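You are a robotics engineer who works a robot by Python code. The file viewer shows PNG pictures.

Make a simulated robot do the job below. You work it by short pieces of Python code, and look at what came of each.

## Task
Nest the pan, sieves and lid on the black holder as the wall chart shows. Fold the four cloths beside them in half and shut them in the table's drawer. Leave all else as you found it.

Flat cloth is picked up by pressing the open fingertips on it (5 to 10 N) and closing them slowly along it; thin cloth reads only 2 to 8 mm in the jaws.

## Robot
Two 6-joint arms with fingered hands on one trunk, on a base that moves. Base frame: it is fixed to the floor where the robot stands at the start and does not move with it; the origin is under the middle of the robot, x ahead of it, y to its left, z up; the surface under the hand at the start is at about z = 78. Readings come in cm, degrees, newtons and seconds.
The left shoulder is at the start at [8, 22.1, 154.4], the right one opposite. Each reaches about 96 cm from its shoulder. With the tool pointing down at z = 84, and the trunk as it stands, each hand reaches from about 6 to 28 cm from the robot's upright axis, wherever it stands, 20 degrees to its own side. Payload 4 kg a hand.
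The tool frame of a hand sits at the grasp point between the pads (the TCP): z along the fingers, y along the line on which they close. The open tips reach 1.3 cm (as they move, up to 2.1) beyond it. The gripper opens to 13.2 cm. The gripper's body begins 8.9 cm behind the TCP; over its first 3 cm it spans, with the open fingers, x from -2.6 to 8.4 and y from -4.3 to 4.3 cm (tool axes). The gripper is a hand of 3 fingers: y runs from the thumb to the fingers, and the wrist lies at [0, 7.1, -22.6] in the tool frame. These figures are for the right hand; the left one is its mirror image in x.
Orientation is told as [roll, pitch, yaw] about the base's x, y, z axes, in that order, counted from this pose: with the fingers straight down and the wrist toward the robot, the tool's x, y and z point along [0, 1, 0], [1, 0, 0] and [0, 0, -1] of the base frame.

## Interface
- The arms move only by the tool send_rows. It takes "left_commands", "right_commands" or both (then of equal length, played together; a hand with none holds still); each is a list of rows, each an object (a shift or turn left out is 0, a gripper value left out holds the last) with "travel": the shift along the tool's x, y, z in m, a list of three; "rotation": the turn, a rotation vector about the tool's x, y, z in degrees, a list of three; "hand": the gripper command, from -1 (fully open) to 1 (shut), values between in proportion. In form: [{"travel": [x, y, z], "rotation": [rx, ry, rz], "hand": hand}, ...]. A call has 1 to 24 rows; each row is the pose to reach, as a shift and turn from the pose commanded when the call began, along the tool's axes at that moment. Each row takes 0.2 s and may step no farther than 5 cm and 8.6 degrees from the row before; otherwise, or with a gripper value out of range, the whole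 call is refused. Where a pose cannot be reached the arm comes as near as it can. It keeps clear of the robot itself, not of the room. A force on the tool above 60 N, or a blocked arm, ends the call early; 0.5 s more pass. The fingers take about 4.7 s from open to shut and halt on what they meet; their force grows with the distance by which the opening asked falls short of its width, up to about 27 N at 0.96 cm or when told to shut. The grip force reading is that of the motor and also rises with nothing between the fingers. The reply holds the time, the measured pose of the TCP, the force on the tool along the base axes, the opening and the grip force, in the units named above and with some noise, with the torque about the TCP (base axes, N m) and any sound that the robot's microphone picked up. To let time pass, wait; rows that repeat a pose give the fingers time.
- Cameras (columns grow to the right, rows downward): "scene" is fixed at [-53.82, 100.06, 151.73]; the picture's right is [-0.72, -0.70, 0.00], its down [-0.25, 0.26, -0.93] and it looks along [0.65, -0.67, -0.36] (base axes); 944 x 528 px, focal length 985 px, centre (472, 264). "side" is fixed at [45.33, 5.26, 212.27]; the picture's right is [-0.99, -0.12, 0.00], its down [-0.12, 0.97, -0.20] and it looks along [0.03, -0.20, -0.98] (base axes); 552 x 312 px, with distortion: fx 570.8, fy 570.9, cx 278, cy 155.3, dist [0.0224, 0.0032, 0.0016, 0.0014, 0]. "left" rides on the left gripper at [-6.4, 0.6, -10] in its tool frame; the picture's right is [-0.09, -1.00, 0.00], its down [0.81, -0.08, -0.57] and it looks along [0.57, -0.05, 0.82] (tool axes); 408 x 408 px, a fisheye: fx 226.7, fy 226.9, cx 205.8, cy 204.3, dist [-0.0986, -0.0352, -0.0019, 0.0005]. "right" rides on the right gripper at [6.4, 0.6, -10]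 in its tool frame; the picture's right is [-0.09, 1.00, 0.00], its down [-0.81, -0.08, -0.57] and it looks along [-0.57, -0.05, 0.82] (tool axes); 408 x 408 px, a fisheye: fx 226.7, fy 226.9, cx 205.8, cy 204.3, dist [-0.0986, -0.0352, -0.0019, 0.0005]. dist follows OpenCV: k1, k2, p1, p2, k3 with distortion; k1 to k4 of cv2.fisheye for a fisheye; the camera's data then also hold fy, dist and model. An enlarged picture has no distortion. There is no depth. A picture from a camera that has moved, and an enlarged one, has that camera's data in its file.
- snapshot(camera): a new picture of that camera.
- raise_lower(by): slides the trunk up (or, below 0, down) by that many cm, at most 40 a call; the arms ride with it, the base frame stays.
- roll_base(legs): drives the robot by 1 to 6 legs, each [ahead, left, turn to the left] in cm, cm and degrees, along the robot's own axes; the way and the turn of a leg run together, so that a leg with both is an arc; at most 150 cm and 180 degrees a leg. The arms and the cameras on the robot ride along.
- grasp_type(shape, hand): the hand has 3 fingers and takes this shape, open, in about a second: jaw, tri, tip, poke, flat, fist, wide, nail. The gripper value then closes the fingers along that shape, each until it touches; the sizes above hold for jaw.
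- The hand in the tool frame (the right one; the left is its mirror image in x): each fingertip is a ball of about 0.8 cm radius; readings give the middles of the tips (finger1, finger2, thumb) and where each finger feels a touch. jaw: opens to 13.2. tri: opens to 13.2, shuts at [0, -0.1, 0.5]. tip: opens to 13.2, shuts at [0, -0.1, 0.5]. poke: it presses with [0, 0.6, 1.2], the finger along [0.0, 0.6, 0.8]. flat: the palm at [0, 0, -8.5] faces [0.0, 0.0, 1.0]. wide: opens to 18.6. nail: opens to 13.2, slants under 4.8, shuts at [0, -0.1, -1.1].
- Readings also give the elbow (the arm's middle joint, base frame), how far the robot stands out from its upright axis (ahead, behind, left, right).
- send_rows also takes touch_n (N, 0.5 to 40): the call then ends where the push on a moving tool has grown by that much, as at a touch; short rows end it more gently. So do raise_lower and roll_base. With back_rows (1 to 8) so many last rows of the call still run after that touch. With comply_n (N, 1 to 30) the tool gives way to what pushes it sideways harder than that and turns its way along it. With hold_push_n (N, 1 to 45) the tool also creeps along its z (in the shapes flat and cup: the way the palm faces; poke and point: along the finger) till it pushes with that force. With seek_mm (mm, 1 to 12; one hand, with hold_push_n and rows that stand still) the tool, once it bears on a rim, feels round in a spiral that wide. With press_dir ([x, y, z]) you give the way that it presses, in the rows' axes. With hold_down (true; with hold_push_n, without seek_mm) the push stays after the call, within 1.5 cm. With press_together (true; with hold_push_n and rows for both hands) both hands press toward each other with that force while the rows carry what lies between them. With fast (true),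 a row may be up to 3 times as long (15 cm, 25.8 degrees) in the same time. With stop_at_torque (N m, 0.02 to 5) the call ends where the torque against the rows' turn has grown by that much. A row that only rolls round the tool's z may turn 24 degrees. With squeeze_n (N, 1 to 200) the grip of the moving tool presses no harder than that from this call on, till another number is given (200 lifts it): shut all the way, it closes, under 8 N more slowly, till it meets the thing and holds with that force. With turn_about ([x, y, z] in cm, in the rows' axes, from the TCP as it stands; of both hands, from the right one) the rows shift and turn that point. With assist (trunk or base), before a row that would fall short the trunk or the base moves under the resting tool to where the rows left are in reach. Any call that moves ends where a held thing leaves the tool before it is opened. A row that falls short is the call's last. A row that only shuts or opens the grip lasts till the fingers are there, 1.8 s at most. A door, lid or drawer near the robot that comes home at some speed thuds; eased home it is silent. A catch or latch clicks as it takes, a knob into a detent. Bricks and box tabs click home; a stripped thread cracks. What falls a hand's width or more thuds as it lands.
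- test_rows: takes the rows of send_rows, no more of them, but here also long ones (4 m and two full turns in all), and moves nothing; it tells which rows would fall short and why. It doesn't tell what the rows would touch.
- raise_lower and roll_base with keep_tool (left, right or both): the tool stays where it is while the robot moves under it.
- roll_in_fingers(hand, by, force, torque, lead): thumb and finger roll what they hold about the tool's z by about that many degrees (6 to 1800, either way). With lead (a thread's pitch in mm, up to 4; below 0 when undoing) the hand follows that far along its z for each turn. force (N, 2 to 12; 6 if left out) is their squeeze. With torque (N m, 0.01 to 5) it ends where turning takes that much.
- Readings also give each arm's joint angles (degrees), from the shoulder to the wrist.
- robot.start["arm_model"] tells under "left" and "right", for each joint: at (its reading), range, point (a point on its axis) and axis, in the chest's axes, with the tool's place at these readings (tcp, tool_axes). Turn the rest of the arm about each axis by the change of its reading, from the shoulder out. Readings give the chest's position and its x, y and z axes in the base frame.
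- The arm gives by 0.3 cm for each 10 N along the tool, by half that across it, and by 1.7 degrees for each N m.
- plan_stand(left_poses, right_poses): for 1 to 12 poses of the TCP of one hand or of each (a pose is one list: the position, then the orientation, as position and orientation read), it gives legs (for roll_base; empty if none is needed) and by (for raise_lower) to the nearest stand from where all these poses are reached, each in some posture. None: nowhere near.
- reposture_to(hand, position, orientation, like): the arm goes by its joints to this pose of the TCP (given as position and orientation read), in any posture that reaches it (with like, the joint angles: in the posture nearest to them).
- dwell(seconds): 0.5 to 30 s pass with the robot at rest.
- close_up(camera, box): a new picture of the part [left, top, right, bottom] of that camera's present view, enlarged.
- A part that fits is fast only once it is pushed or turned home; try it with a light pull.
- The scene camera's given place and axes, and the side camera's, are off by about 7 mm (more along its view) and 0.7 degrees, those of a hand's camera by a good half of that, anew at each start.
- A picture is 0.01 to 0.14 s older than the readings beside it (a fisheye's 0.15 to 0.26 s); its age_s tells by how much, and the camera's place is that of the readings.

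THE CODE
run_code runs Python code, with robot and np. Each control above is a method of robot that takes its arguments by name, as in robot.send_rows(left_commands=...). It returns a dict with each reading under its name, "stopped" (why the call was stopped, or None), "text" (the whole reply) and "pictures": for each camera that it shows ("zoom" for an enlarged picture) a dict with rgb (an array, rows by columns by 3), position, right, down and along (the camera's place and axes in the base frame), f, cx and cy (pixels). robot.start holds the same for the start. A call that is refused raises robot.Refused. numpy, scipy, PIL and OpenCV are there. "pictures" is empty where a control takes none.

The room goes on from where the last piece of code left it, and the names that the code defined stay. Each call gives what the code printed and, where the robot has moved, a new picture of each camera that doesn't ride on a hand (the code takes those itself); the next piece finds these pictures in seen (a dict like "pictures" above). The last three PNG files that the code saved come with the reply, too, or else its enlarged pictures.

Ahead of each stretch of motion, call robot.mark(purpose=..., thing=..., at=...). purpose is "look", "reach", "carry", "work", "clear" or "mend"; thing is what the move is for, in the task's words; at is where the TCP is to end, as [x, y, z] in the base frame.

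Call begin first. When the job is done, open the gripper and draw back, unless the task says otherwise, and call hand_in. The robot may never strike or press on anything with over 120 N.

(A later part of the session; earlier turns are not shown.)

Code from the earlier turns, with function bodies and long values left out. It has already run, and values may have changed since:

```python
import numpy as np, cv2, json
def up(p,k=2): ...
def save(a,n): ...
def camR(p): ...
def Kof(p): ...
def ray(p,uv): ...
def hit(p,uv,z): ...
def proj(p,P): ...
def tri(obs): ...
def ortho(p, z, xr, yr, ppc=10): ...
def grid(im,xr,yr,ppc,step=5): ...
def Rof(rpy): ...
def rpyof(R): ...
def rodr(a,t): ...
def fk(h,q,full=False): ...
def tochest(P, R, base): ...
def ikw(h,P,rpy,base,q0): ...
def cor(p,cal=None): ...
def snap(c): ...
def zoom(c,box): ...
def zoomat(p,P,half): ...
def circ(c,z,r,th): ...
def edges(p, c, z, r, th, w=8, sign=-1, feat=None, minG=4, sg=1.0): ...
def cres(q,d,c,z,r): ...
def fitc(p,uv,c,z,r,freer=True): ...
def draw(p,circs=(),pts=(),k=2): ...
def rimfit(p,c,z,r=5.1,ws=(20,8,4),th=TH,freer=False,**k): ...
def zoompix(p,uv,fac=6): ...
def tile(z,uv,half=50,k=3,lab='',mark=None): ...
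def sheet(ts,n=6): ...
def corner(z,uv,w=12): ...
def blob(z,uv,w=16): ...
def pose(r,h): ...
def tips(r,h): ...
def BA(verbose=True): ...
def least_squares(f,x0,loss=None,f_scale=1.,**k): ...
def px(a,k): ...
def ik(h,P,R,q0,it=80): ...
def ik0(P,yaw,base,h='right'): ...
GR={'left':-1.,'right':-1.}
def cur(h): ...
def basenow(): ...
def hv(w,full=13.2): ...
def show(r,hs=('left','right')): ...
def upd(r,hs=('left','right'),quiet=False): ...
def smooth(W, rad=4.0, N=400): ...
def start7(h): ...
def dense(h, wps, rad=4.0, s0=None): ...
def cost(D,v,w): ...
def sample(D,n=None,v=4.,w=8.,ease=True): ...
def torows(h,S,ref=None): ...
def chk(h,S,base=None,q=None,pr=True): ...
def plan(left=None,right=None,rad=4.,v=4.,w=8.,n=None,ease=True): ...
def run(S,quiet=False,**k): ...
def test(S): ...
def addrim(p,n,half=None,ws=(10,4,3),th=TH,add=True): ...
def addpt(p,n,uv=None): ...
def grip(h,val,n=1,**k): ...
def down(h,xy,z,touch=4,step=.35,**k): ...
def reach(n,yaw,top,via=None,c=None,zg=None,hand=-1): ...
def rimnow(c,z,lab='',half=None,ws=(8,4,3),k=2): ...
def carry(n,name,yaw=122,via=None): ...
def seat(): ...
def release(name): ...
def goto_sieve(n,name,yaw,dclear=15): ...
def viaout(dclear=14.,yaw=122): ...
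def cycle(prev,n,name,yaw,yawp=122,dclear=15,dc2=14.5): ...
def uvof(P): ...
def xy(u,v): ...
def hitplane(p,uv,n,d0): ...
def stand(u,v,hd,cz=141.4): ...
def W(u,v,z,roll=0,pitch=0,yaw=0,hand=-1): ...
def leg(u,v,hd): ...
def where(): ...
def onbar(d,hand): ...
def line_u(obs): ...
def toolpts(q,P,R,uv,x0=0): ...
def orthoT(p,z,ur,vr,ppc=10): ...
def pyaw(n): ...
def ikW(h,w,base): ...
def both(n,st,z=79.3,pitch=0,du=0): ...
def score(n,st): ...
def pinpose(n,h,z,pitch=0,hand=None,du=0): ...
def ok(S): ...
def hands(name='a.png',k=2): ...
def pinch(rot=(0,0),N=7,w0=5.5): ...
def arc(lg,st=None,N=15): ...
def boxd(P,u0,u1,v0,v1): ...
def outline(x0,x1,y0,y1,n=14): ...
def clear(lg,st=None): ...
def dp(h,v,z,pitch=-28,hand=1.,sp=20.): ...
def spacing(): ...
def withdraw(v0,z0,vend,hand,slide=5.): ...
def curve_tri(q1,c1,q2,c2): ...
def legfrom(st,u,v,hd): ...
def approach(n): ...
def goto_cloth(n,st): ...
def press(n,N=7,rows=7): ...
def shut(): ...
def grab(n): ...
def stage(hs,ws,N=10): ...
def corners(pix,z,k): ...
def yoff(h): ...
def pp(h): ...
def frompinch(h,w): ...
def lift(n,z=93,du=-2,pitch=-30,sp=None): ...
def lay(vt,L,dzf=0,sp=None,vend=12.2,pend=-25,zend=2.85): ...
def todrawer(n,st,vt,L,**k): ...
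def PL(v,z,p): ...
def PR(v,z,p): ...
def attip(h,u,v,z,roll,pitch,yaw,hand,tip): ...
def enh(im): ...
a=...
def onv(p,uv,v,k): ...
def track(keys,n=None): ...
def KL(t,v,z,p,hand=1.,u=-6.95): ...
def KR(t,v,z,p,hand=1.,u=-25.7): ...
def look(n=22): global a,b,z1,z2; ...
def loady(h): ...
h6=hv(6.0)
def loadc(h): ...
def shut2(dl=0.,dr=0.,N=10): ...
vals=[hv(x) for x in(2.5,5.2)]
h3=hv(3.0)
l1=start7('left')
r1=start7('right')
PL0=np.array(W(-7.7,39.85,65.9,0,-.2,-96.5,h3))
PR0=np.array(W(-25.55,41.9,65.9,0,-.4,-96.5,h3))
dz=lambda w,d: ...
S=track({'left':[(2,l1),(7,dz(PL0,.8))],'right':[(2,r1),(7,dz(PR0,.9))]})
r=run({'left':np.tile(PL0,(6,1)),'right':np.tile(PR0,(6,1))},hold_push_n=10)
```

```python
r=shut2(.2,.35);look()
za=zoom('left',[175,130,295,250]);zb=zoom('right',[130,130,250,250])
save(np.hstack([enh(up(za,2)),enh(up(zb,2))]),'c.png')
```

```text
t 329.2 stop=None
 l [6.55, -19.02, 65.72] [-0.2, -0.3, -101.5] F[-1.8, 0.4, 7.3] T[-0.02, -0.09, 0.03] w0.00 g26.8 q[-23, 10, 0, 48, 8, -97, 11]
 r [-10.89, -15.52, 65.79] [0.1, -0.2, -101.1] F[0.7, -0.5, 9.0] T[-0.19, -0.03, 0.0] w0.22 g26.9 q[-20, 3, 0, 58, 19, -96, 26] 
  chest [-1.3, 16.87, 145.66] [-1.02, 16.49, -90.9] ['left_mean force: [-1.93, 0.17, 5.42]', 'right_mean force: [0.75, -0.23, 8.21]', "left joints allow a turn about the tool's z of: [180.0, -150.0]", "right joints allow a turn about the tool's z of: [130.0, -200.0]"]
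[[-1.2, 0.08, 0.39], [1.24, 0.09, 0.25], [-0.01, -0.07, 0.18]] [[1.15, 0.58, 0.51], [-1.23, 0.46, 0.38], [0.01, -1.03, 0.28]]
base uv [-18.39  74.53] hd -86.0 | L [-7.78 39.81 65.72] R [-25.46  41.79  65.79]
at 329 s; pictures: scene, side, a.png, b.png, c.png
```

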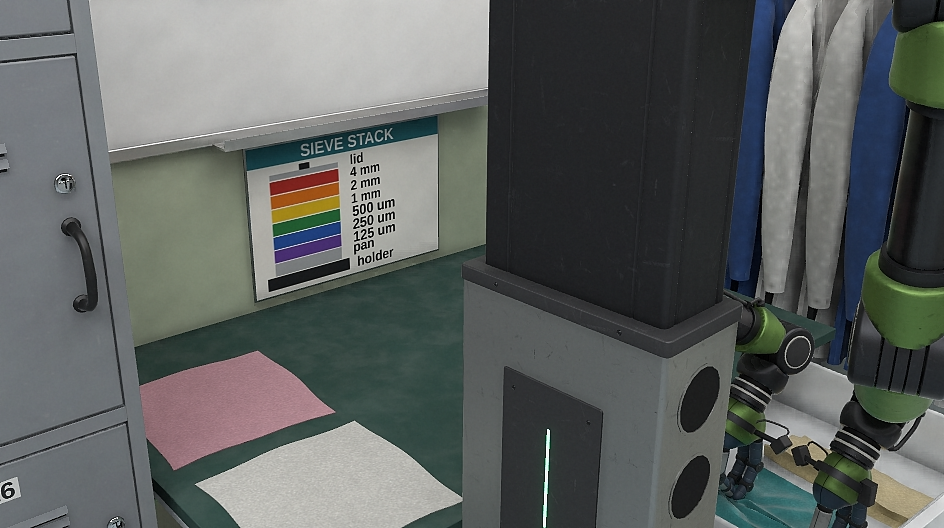

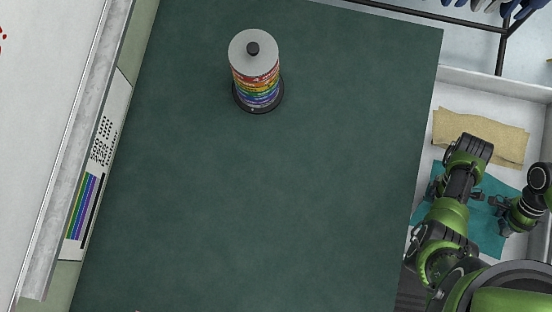

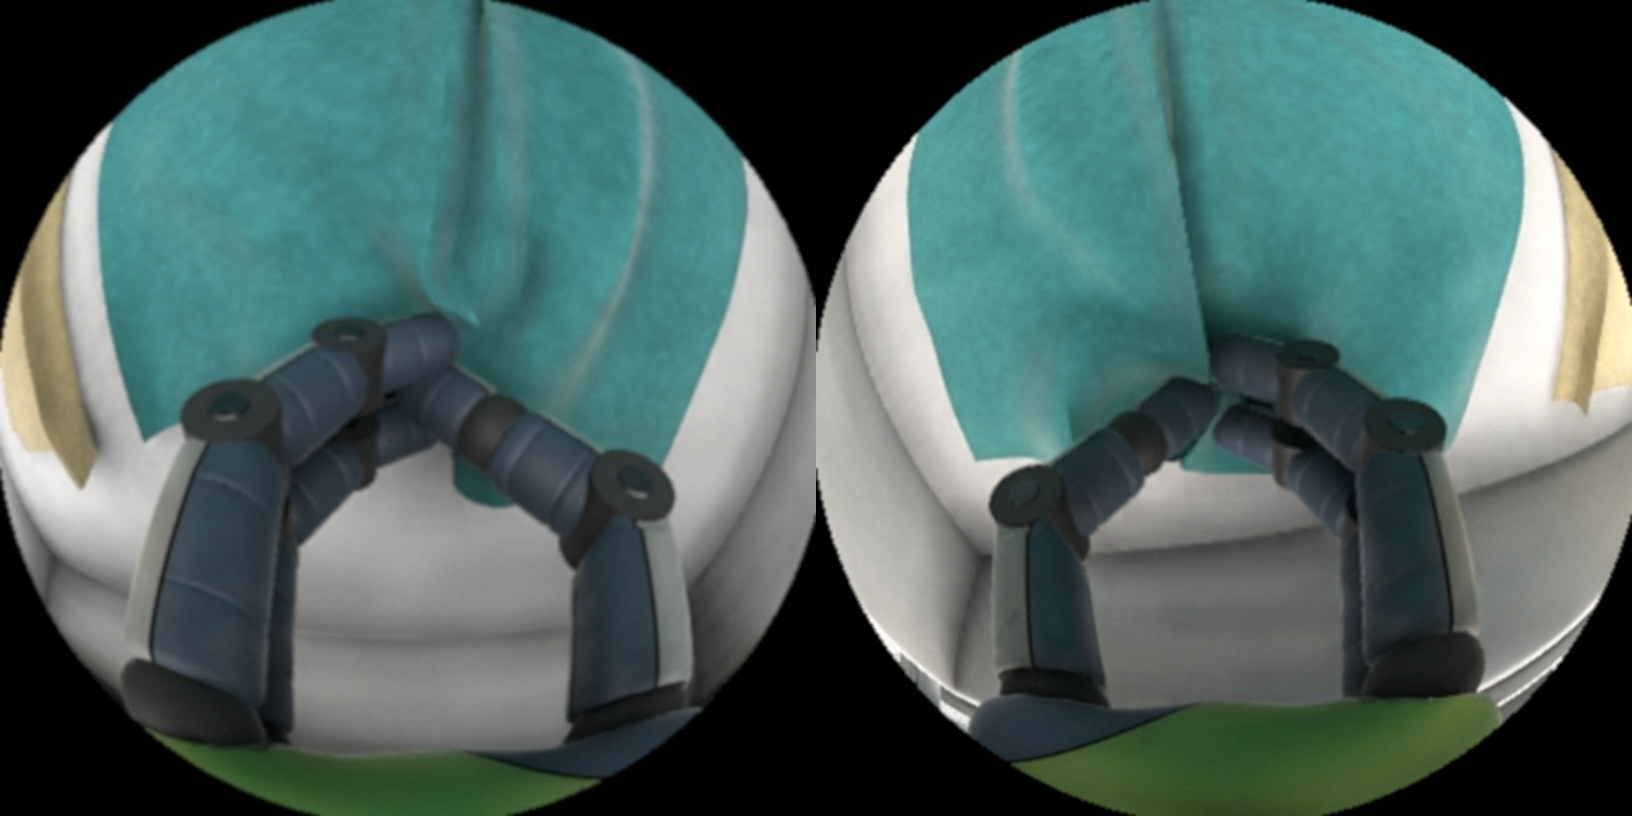

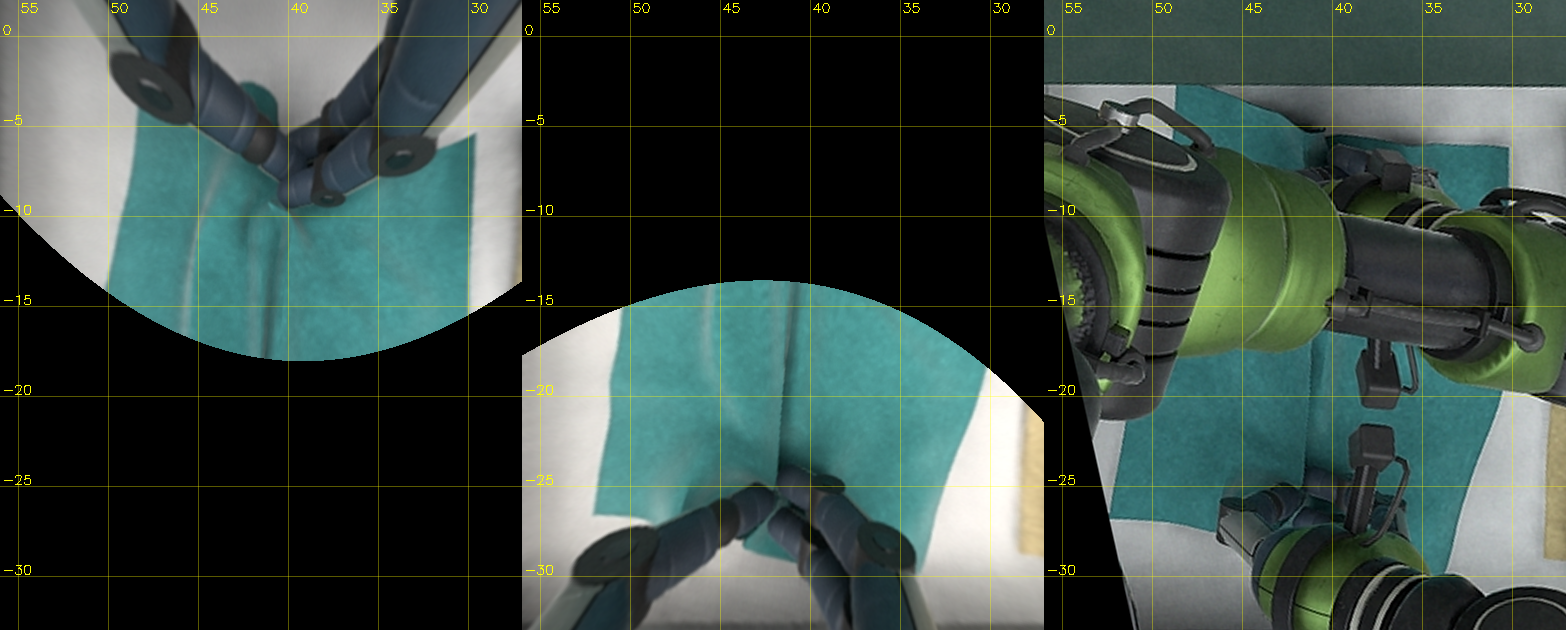

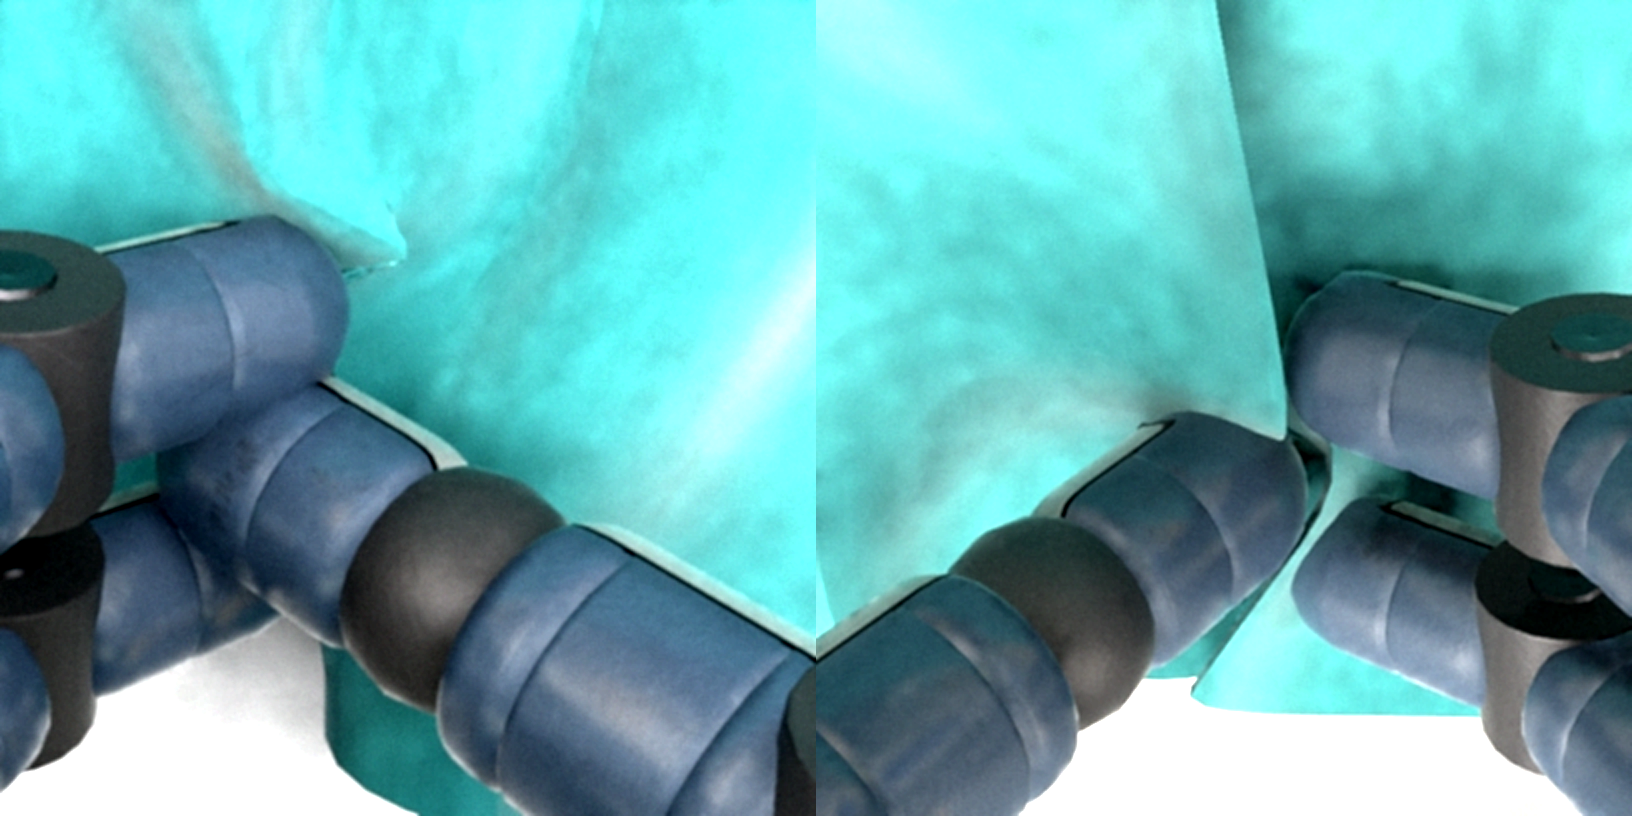

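```python
r=robot.send_rows(left_commands=[{'hand':hv(3.2)}]*2,right_commands=[{'hand':hv(3.2)}]*2,hold_push_n=8)
GR['left']=GR['right']=hv(3.2);upd(r);print(r['left_fingertips'],r['right_fingertips'])
PL0=np.array(W(-7.7,39.9,65.9,0,-.2,-97.5,h6));PR0=np.array(W(-25.55,42.3,65.9,0,-.3,-97.5,h6))
l1=start7('left');l1[2]=67.1;r1=start7('right');r1[2]=67.2
S=track({'left':[(2,l1),(7,dz(PL0,1.1))],'right':[(2,r1),(7,dz(PR0,1.2))]})
r=run(S);where();BIAS={h:(np.array(r[h+'_contact_force']),np.array(r[h+'_ft_torque'])) for h in('left','right')};look()
```

```text
t 330.9 stop=None
 l [6.64, -19.05, 65.53] [-0.1, -0.2, -101.5] F[-0.6, 0.1, 0.7] T[-0.04, -0.1, 0.02] w2.11 g8.9 q[-23, 10, 0, 48, 8, -97, 11]
 r [-11.0, -15.44, 65.54] [0.0, -0.1, -101.1] F[-0.5, 1.0, 0.4] T[-0.15, -0.06, -0.04] w2.02 g7.6 q[-20, 3, 0, 58, 19, -96, 26] 
  chest [-1.31, 16.72, 145.62] [-1.02, 16.49, -90.9] ['left_mean force: [-0.88, -1.0, 6.19]', 'right_mean force: [-0.08, 0.94, 5.52]', "left joints allow a turn about the tool's z of: [180.0, -150.0]", "right joints allow a turn about the tool's z of: [130.0, -200.0]"]
[[-1.2, 1.04, 0.14], [1.2, 0.97, 0.05], [-0.02, -0.51, -0.37]] [[1.17, 1.03, 0.14], [-1.18, 1.01, 0.05], [-0.02, -0.63, -0.18]]
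left margins [15, 14, 14, 14, 14, 14, 14] [ -24.    9.    0.   53.    8. -101.   11.]
right margins [17, 16, 16, 16, 16, 16, 17] [-20.   0.   0.  64.  20. -98.  29.]
t 332.9 stop=None
 l [6.61, -18.86, 67.08] [-0.2, -0.2, -102.4] F[-0.8, -0.1, -0.1] T[0.01, -0.14, -0.01] w5.95 g0.1 q[-23, 8, 0, 54, 8, -101, 11]
 r [-10.94, -14.98, 67.13] [-0.1, 0.0, -102.8] F[0.5, 0.0, -0.4] T[0.0, 0.07, 0.01] w5.95 g0.0 q[-20, 0, 0, 64, 20, -99, 29] 
  chest [-1.31, 16.79, 145.65] [-1.02, 16.49, -90.9] ["left joints allow a turn about the tool's z of: [180.0, -150.0]", "right joints allow a turn about the tool's z of: [130.0, -210.0]"]
base uv [-18.39  74.53] hd -86.0 | L [-7.74 39.97 67.08] R [-25.56  42.32  67.13]
at 333 s; pictures: scene, side, a.png, b.png, c.png
```

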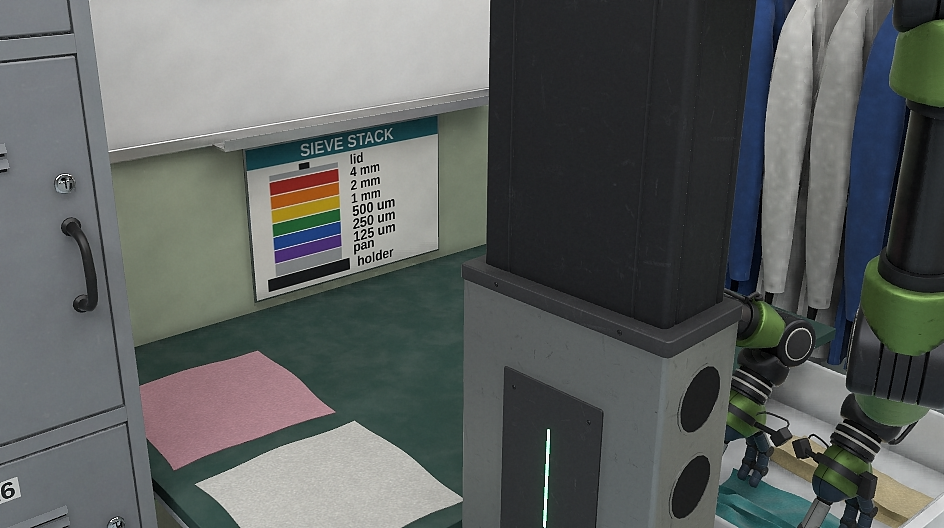

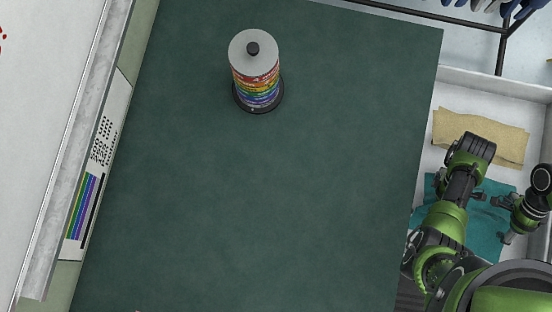

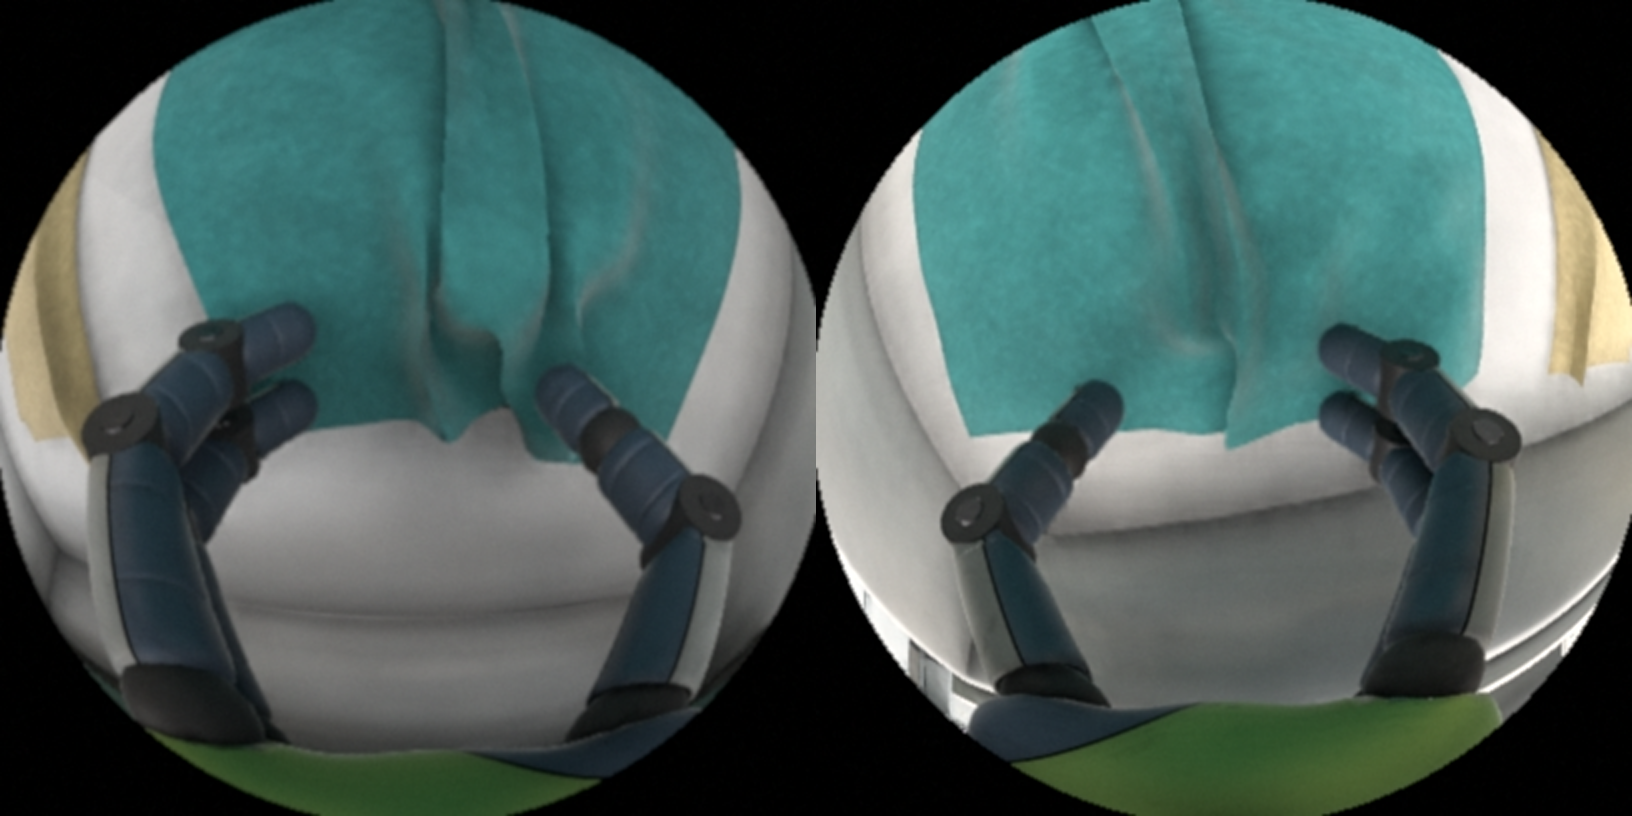

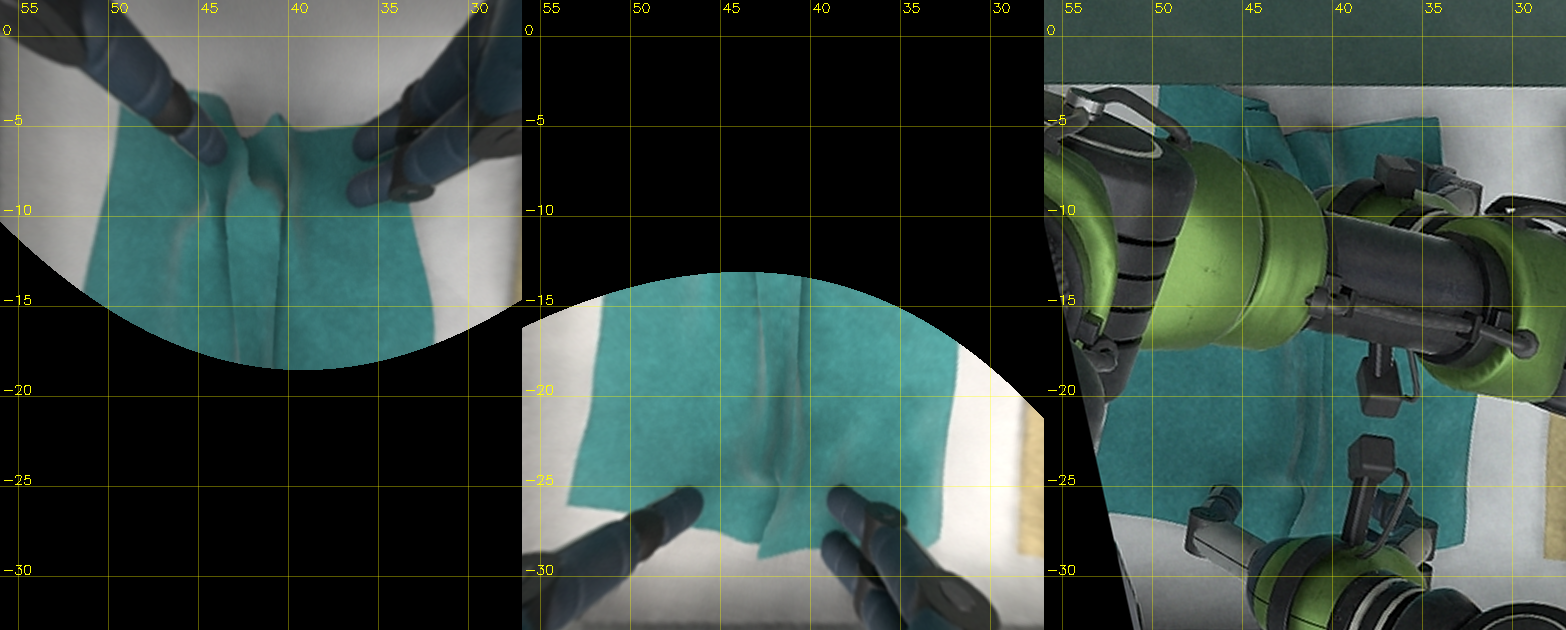

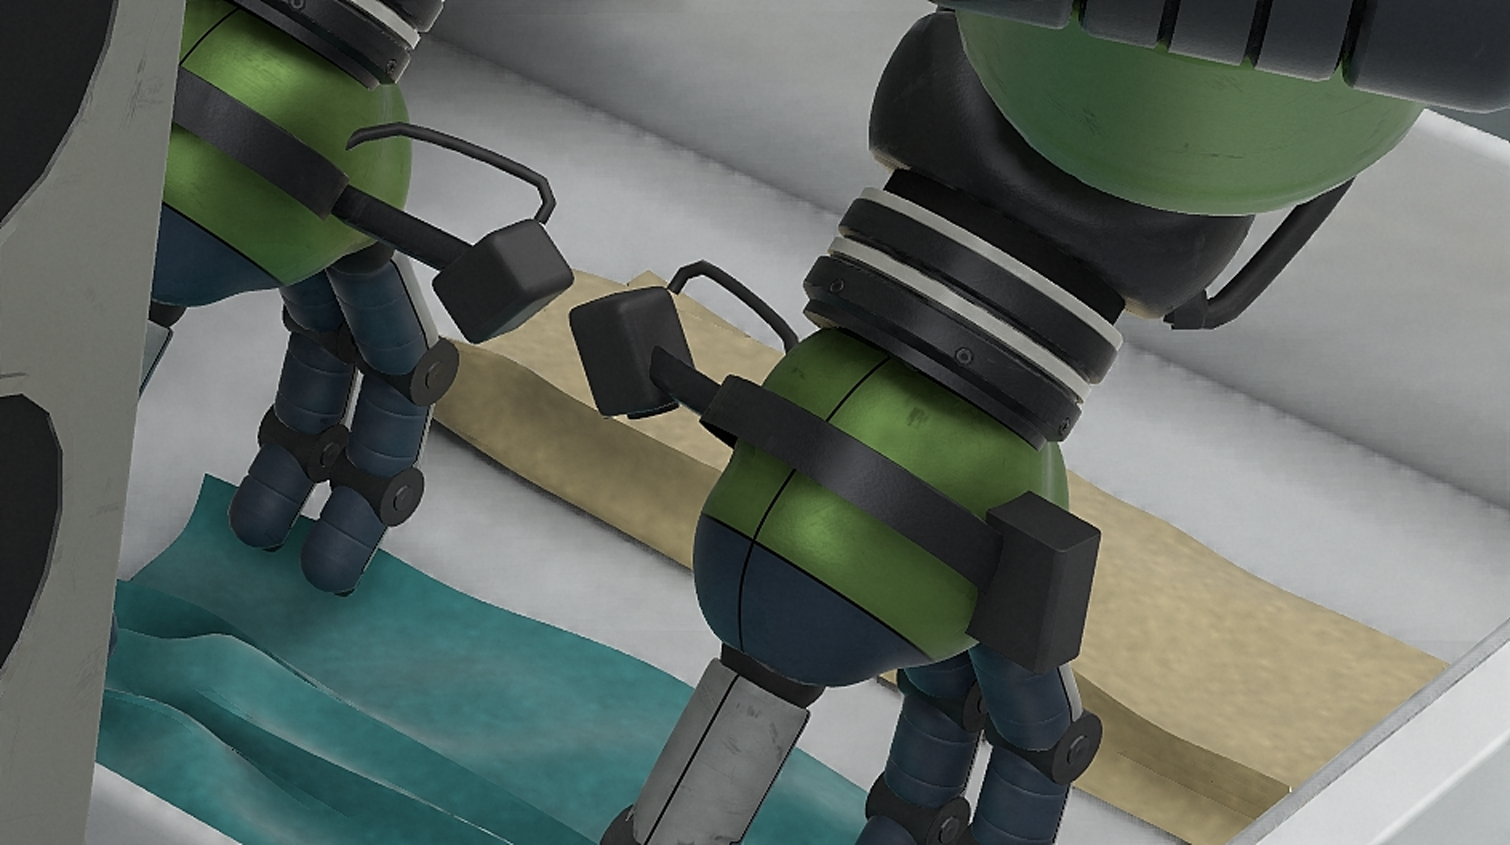

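```python
w0=W(-7.5,42.1,66.05,0,-.4,-95,hv(8.0))
S=track({'left':[(2,W(-7.6,40.6,68,0,-.3,-97,hv(6.8))),(5,W(-7.5,42.1,67.4,0,-.4,-95,hv(8.0))),(7,w0)]})
r=run(S);where()
w1=W(-7.5,42.1,65.8,0,-.4,-95,hv(8.0));w2=W(-7.6,41.0,65.8,0,-.4,-95,hv(13.2))
S=track({'left':[(1,w1),(4,w1),(14,w2),(16,w2)]})
r=run(S,hold_push_n=12);where();print(r['left_fingertips'],loadc('left'));look()
```

```text
left margins [12, 12, 12, 12, 13, 14, 16] [-24.   6.   0.  55.  10. -99.  13.]
t 335.0 stop=None
 l [7.11, -16.76, 66.04] [0.3, -0.3, -99.9] F[-0.6, 0.6, 0.3] T[-0.11, -0.09, 0.0] w7.87 g0.1 q[-24, 6, 0, 55, 9, -99, 13] 
  chest [-1.3, 16.81, 145.65] [-1.02, 16.49, -90.9] ["left joints allow a turn about the tool's z of: [180.0, -150.0]"]
base uv [-18.39  74.53] hd -86.0 | L [-7.42 42.11 66.04] R [-25.56  42.37  67.09]
left margins [16, 16, 16, 16, 16, 17, 17, 17, 17, 17, 17, 17, 17, 17, 17, 17] [-24.   8.   0.  51.   9. -98.  13.]
t 338.9 stop=None
 l [6.73, -17.87, 65.61] [0.0, -0.4, -100.0] F[-0.4, 1.6, 15.7] T[0.11, -0.1, -0.01] w13.18 g0.1 q[-23, 8, 0, 51, 9, -98, 12] 
  chest [-1.33, 16.93, 145.66] [-1.02, 16.49, -90.9] ['left_mean force: [-0.55, 2.02, 13.67]', 'left_touch: [-, -, [0.01, -7.86, 1.25]]', 'right_mean force: [0.01, 0.22, 0.0]', "left joints allow a turn about the tool's z of: [180.0, -150.0]"]
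base uv [-18.39  74.53] hd -86.0 | L [-7.7  40.97 65.61] R [-25.58  42.39  67.09]
[[-1.17, 7.61, 0.53], [1.21, 7.49, 0.46], [-0.03, -7.75, 0.25]] {'N': 15.8, 'y': -0.6, 'x': -0.4}
at 339 s; pictures: scene, side, a.png, b.png, c.png
```

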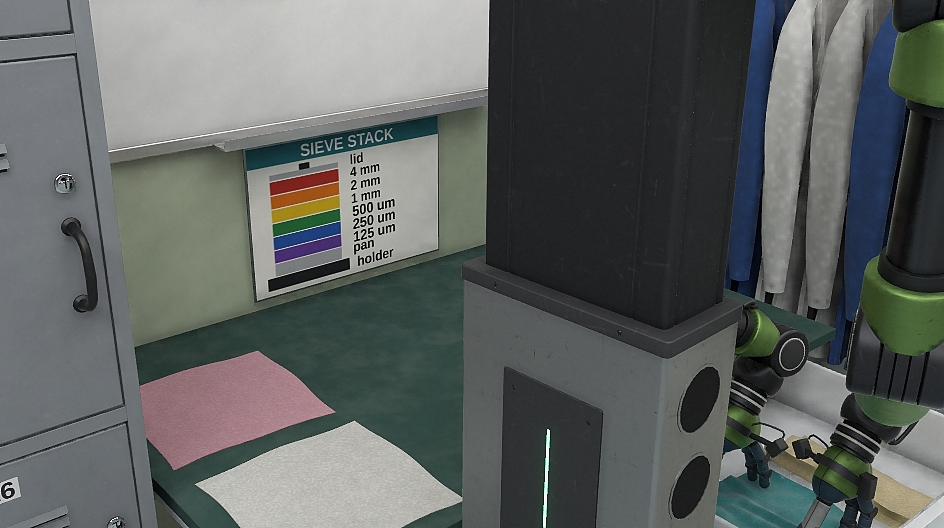

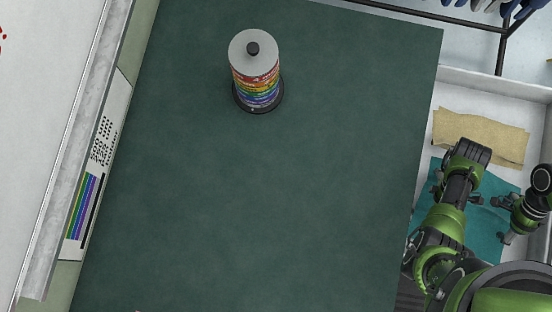

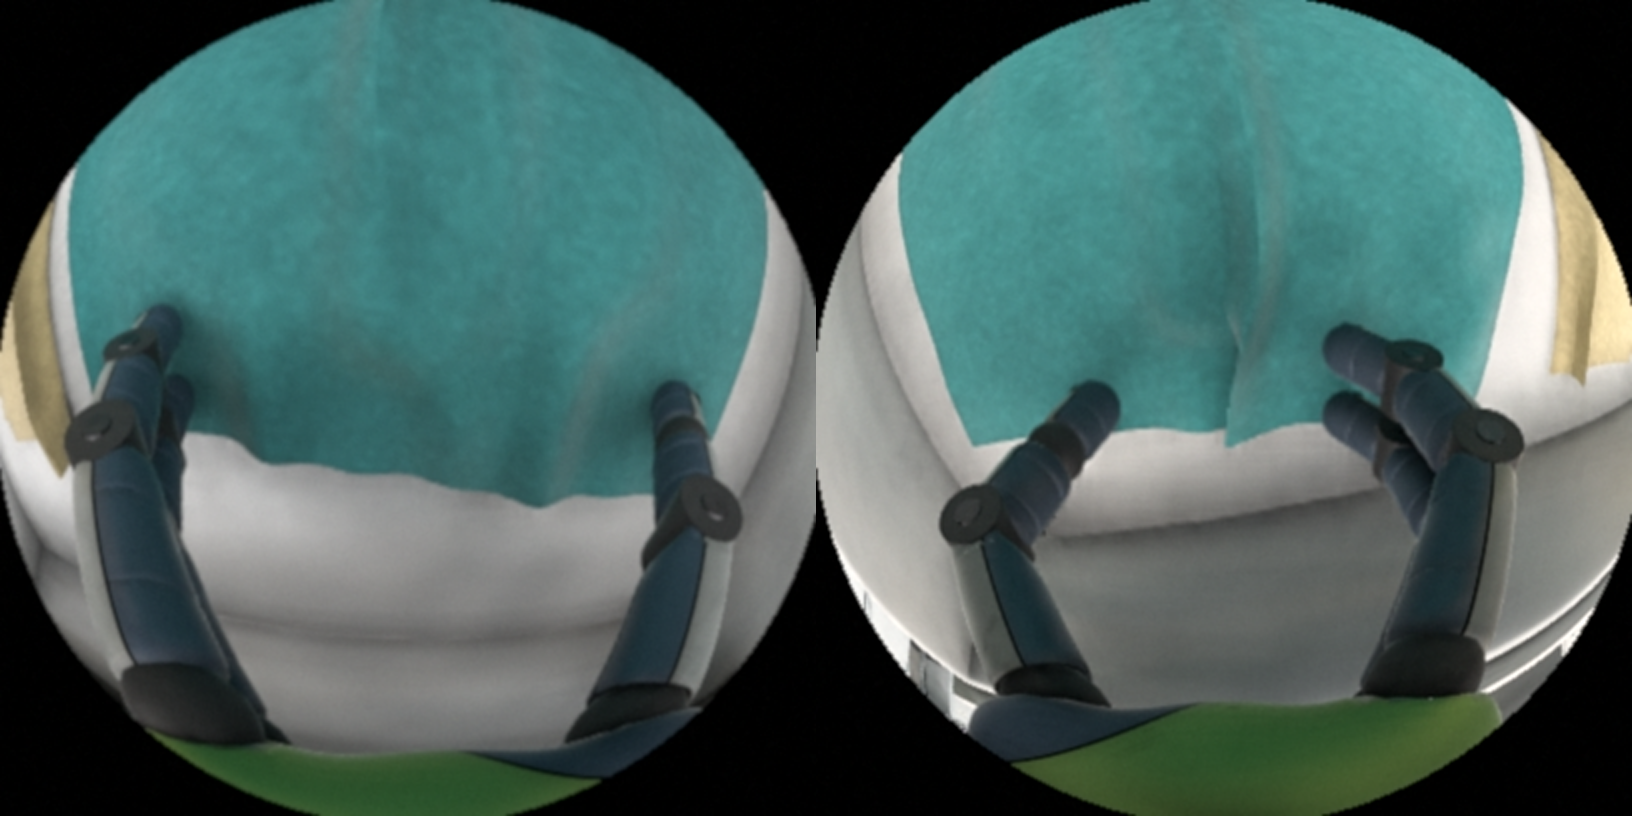

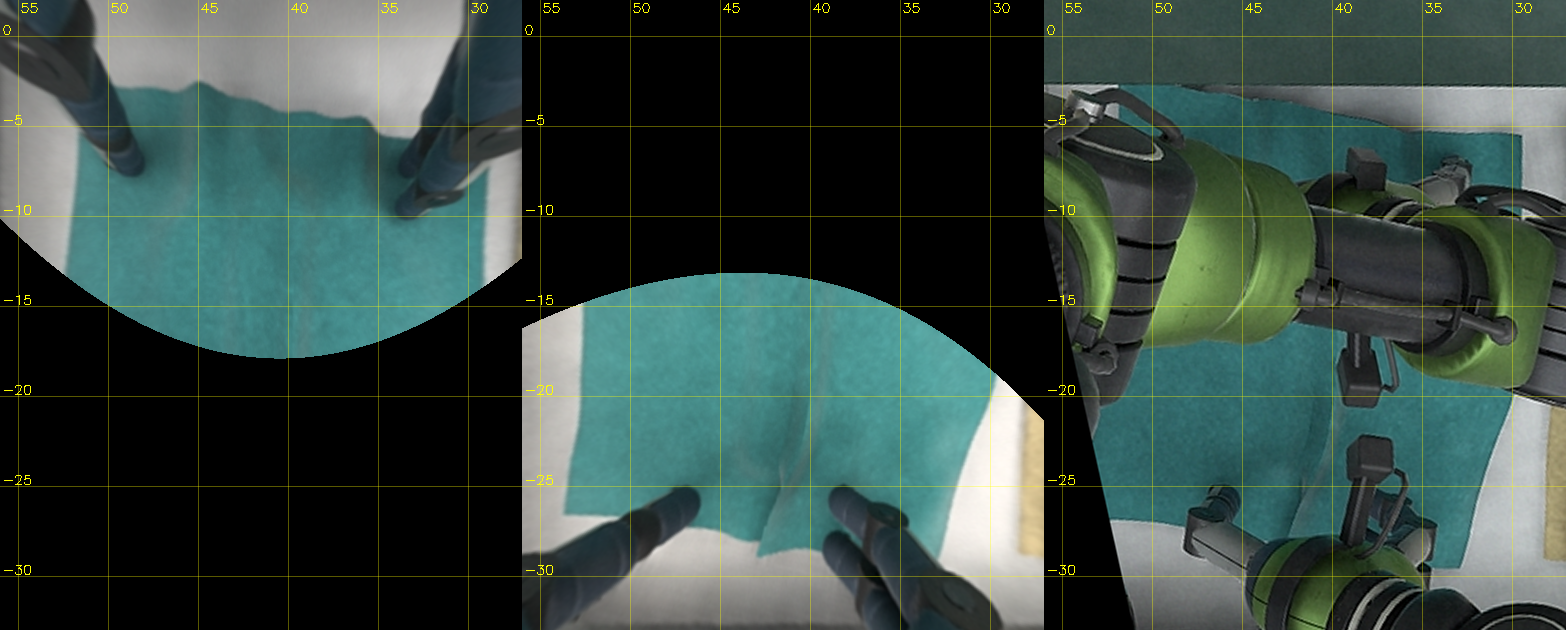

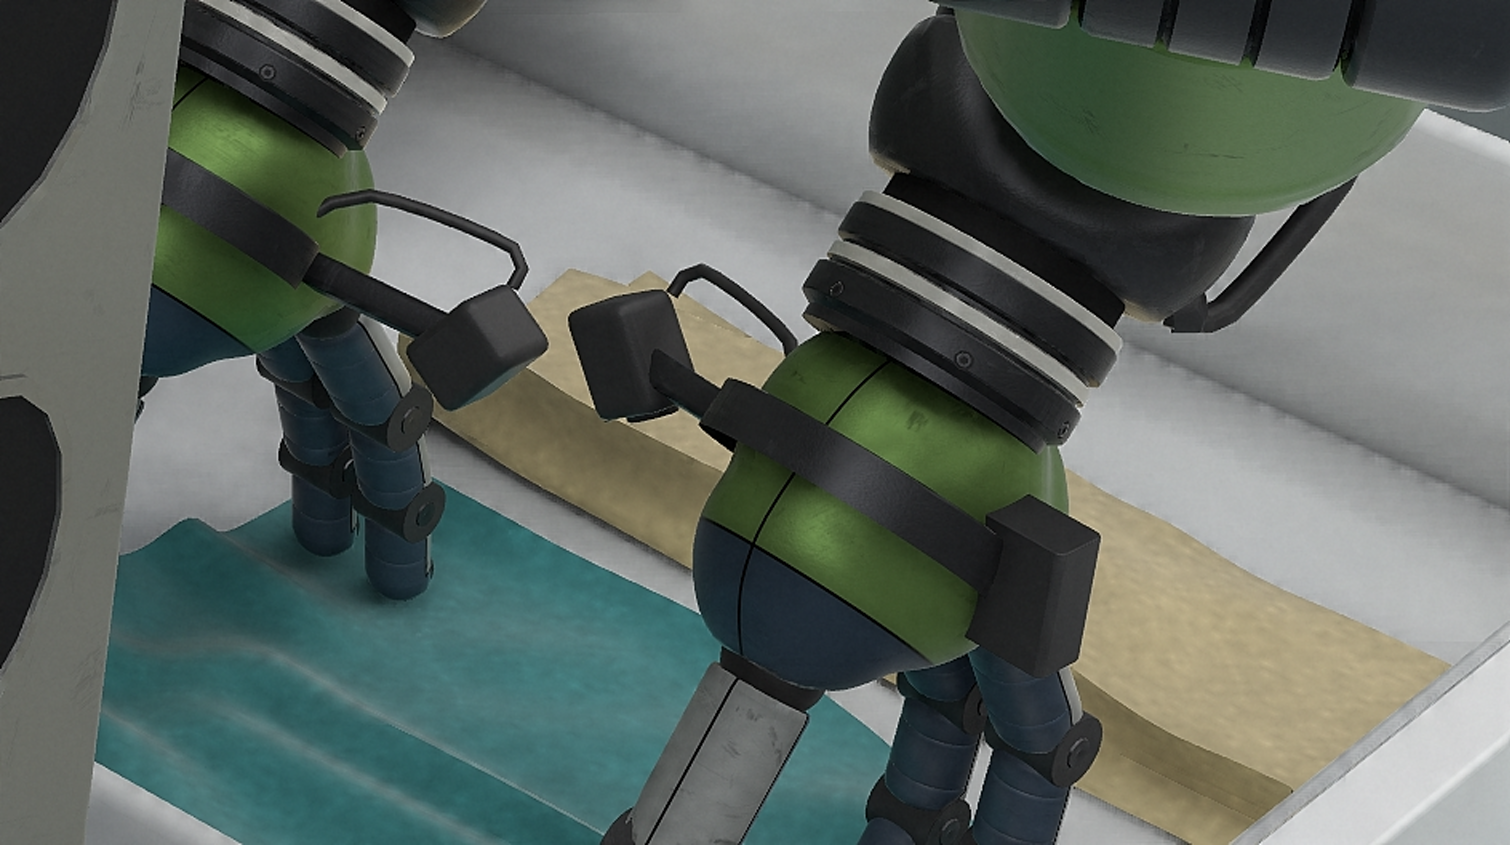

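```python
PL0=np.array(W(-7.3,40.55,65.9,0,-.2,-97,hv(5.7)));PR0=np.array(W(-25.4,42.6,65.9,0,-.3,-97,hv(5.4)))
l1=start7('left');l1[2]=67.9;l1[6]=hv(12.8)
S=track({'left':[(3,l1),(9,W(-7.4,40.7,68,0,-.3,-96,hv(9.2))),(16,dz(PL0,1.5))],'right':[(16,dz(PR0,1.0))]})
r=run(S);where();BIAS={h:(np.array(r[h+'_contact_force']),np.array(r[h+'_ft_torque'])) for h in('left','right')}
r=run({'left':np.tile(PL0,(6,1)),'right':np.tile(PR0,(6,1))},hold_push_n=10);where()
for h in('left','right'): print(h,loadc(h),r[h+'_fingertips'])
look()
```

```text
left margins [15, 13, 12, 12, 12, 12, 12, 12, 12, 12, 12, 12, 12, 12, 13, 13] [ -23.    7.    0.   56.    8. -102.   11.]
right margins [17, 17, 17, 17, 17, 17, 17, 17, 17, 17, 17, 17, 17, 17, 17, 17] [-21.   0.   0.  63.  20. -98.  28.]
t 343.5 stop=None
 l [7.12, -18.3, 66.96] [0.0, -0.4, -102.0] F[-0.8, 0.2, 0.1] T[-0.03, -0.12, 0.0] w5.54 g0.2 q[-23, 7, 0, 56, 8, -101, 11]
 r [-10.73, -14.73, 66.88] [0.0, -0.3, -101.9] F[0.4, 0.2, -0.7] T[-0.04, 0.04, 0.02] w5.44 g0.0 q[-21, 0, 0, 63, 20, -98, 29] 
  chest [-1.3, 16.8, 145.65] [-1.02, 16.49, -90.9] ["left joints allow a turn about the tool's z of: [180.0, -150.0]", "right joints allow a turn about the tool's z of: [120.0, -210.0]"]
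base uv [-18.39  74.53] hd -86.0 | L [-7.28 40.57 66.96] R [-25.37  42.59  66.88]
t 345.4 stop=None
 l [7.12, -18.38, 65.84] [0.0, -0.8, -101.9] F[0.2, 0.9, 10.4] T[-0.19, -0.03, 0.04] w5.70 g0.0 q[-23, 8, 0, 51, 8, -98, 10]
 r [-10.75, -14.83, 65.84] [0.0, -0.7, -101.9] F[-1.1, 1.4, 9.3] T[-0.1, -0.05, -0.02] w5.38 g0.0 q[-21, 1, 0, 60, 20, -96, 28] 
  chest [-1.31, 16.95, 145.65] [-1.02, 16.49, -90.9] ['left_mean force: [0.93, 0.7, 11.73]', 'left_touch: [-, -, [0.05, -4.12, 1.41]]', 'right_mean force: [-1.53, 1.41, 11.24]', 'right_touch: [-, -, [0.02, -3.89, 1.48]]', "left joints allow a turn about the tool's z of: [180.0, -150.0]", "right joints allow a turn about the tool's z of: [120.0, -200.0]"]
base uv [-18.39  74.53] hd -86.0 | L [-7.27 40.49 65.84] R [-25.38  42.49  65.84]
left {'N': 10.3, 'y': 1.7, 'x': -0.5} [[-1.19, 3.69, 0.53], [1.22, 3.61, 0.51], [0.05, -3.67, 0.41]]
right {'N': 10.0, 'y': 0.4, 'x': 1.0} [[1.21, 3.51, 0.52], [-1.27, 3.49, 0.46], [-0.03, -3.55, 0.39]]
at 345 s; pictures: scene, side, a.png, b.png, c.png
```

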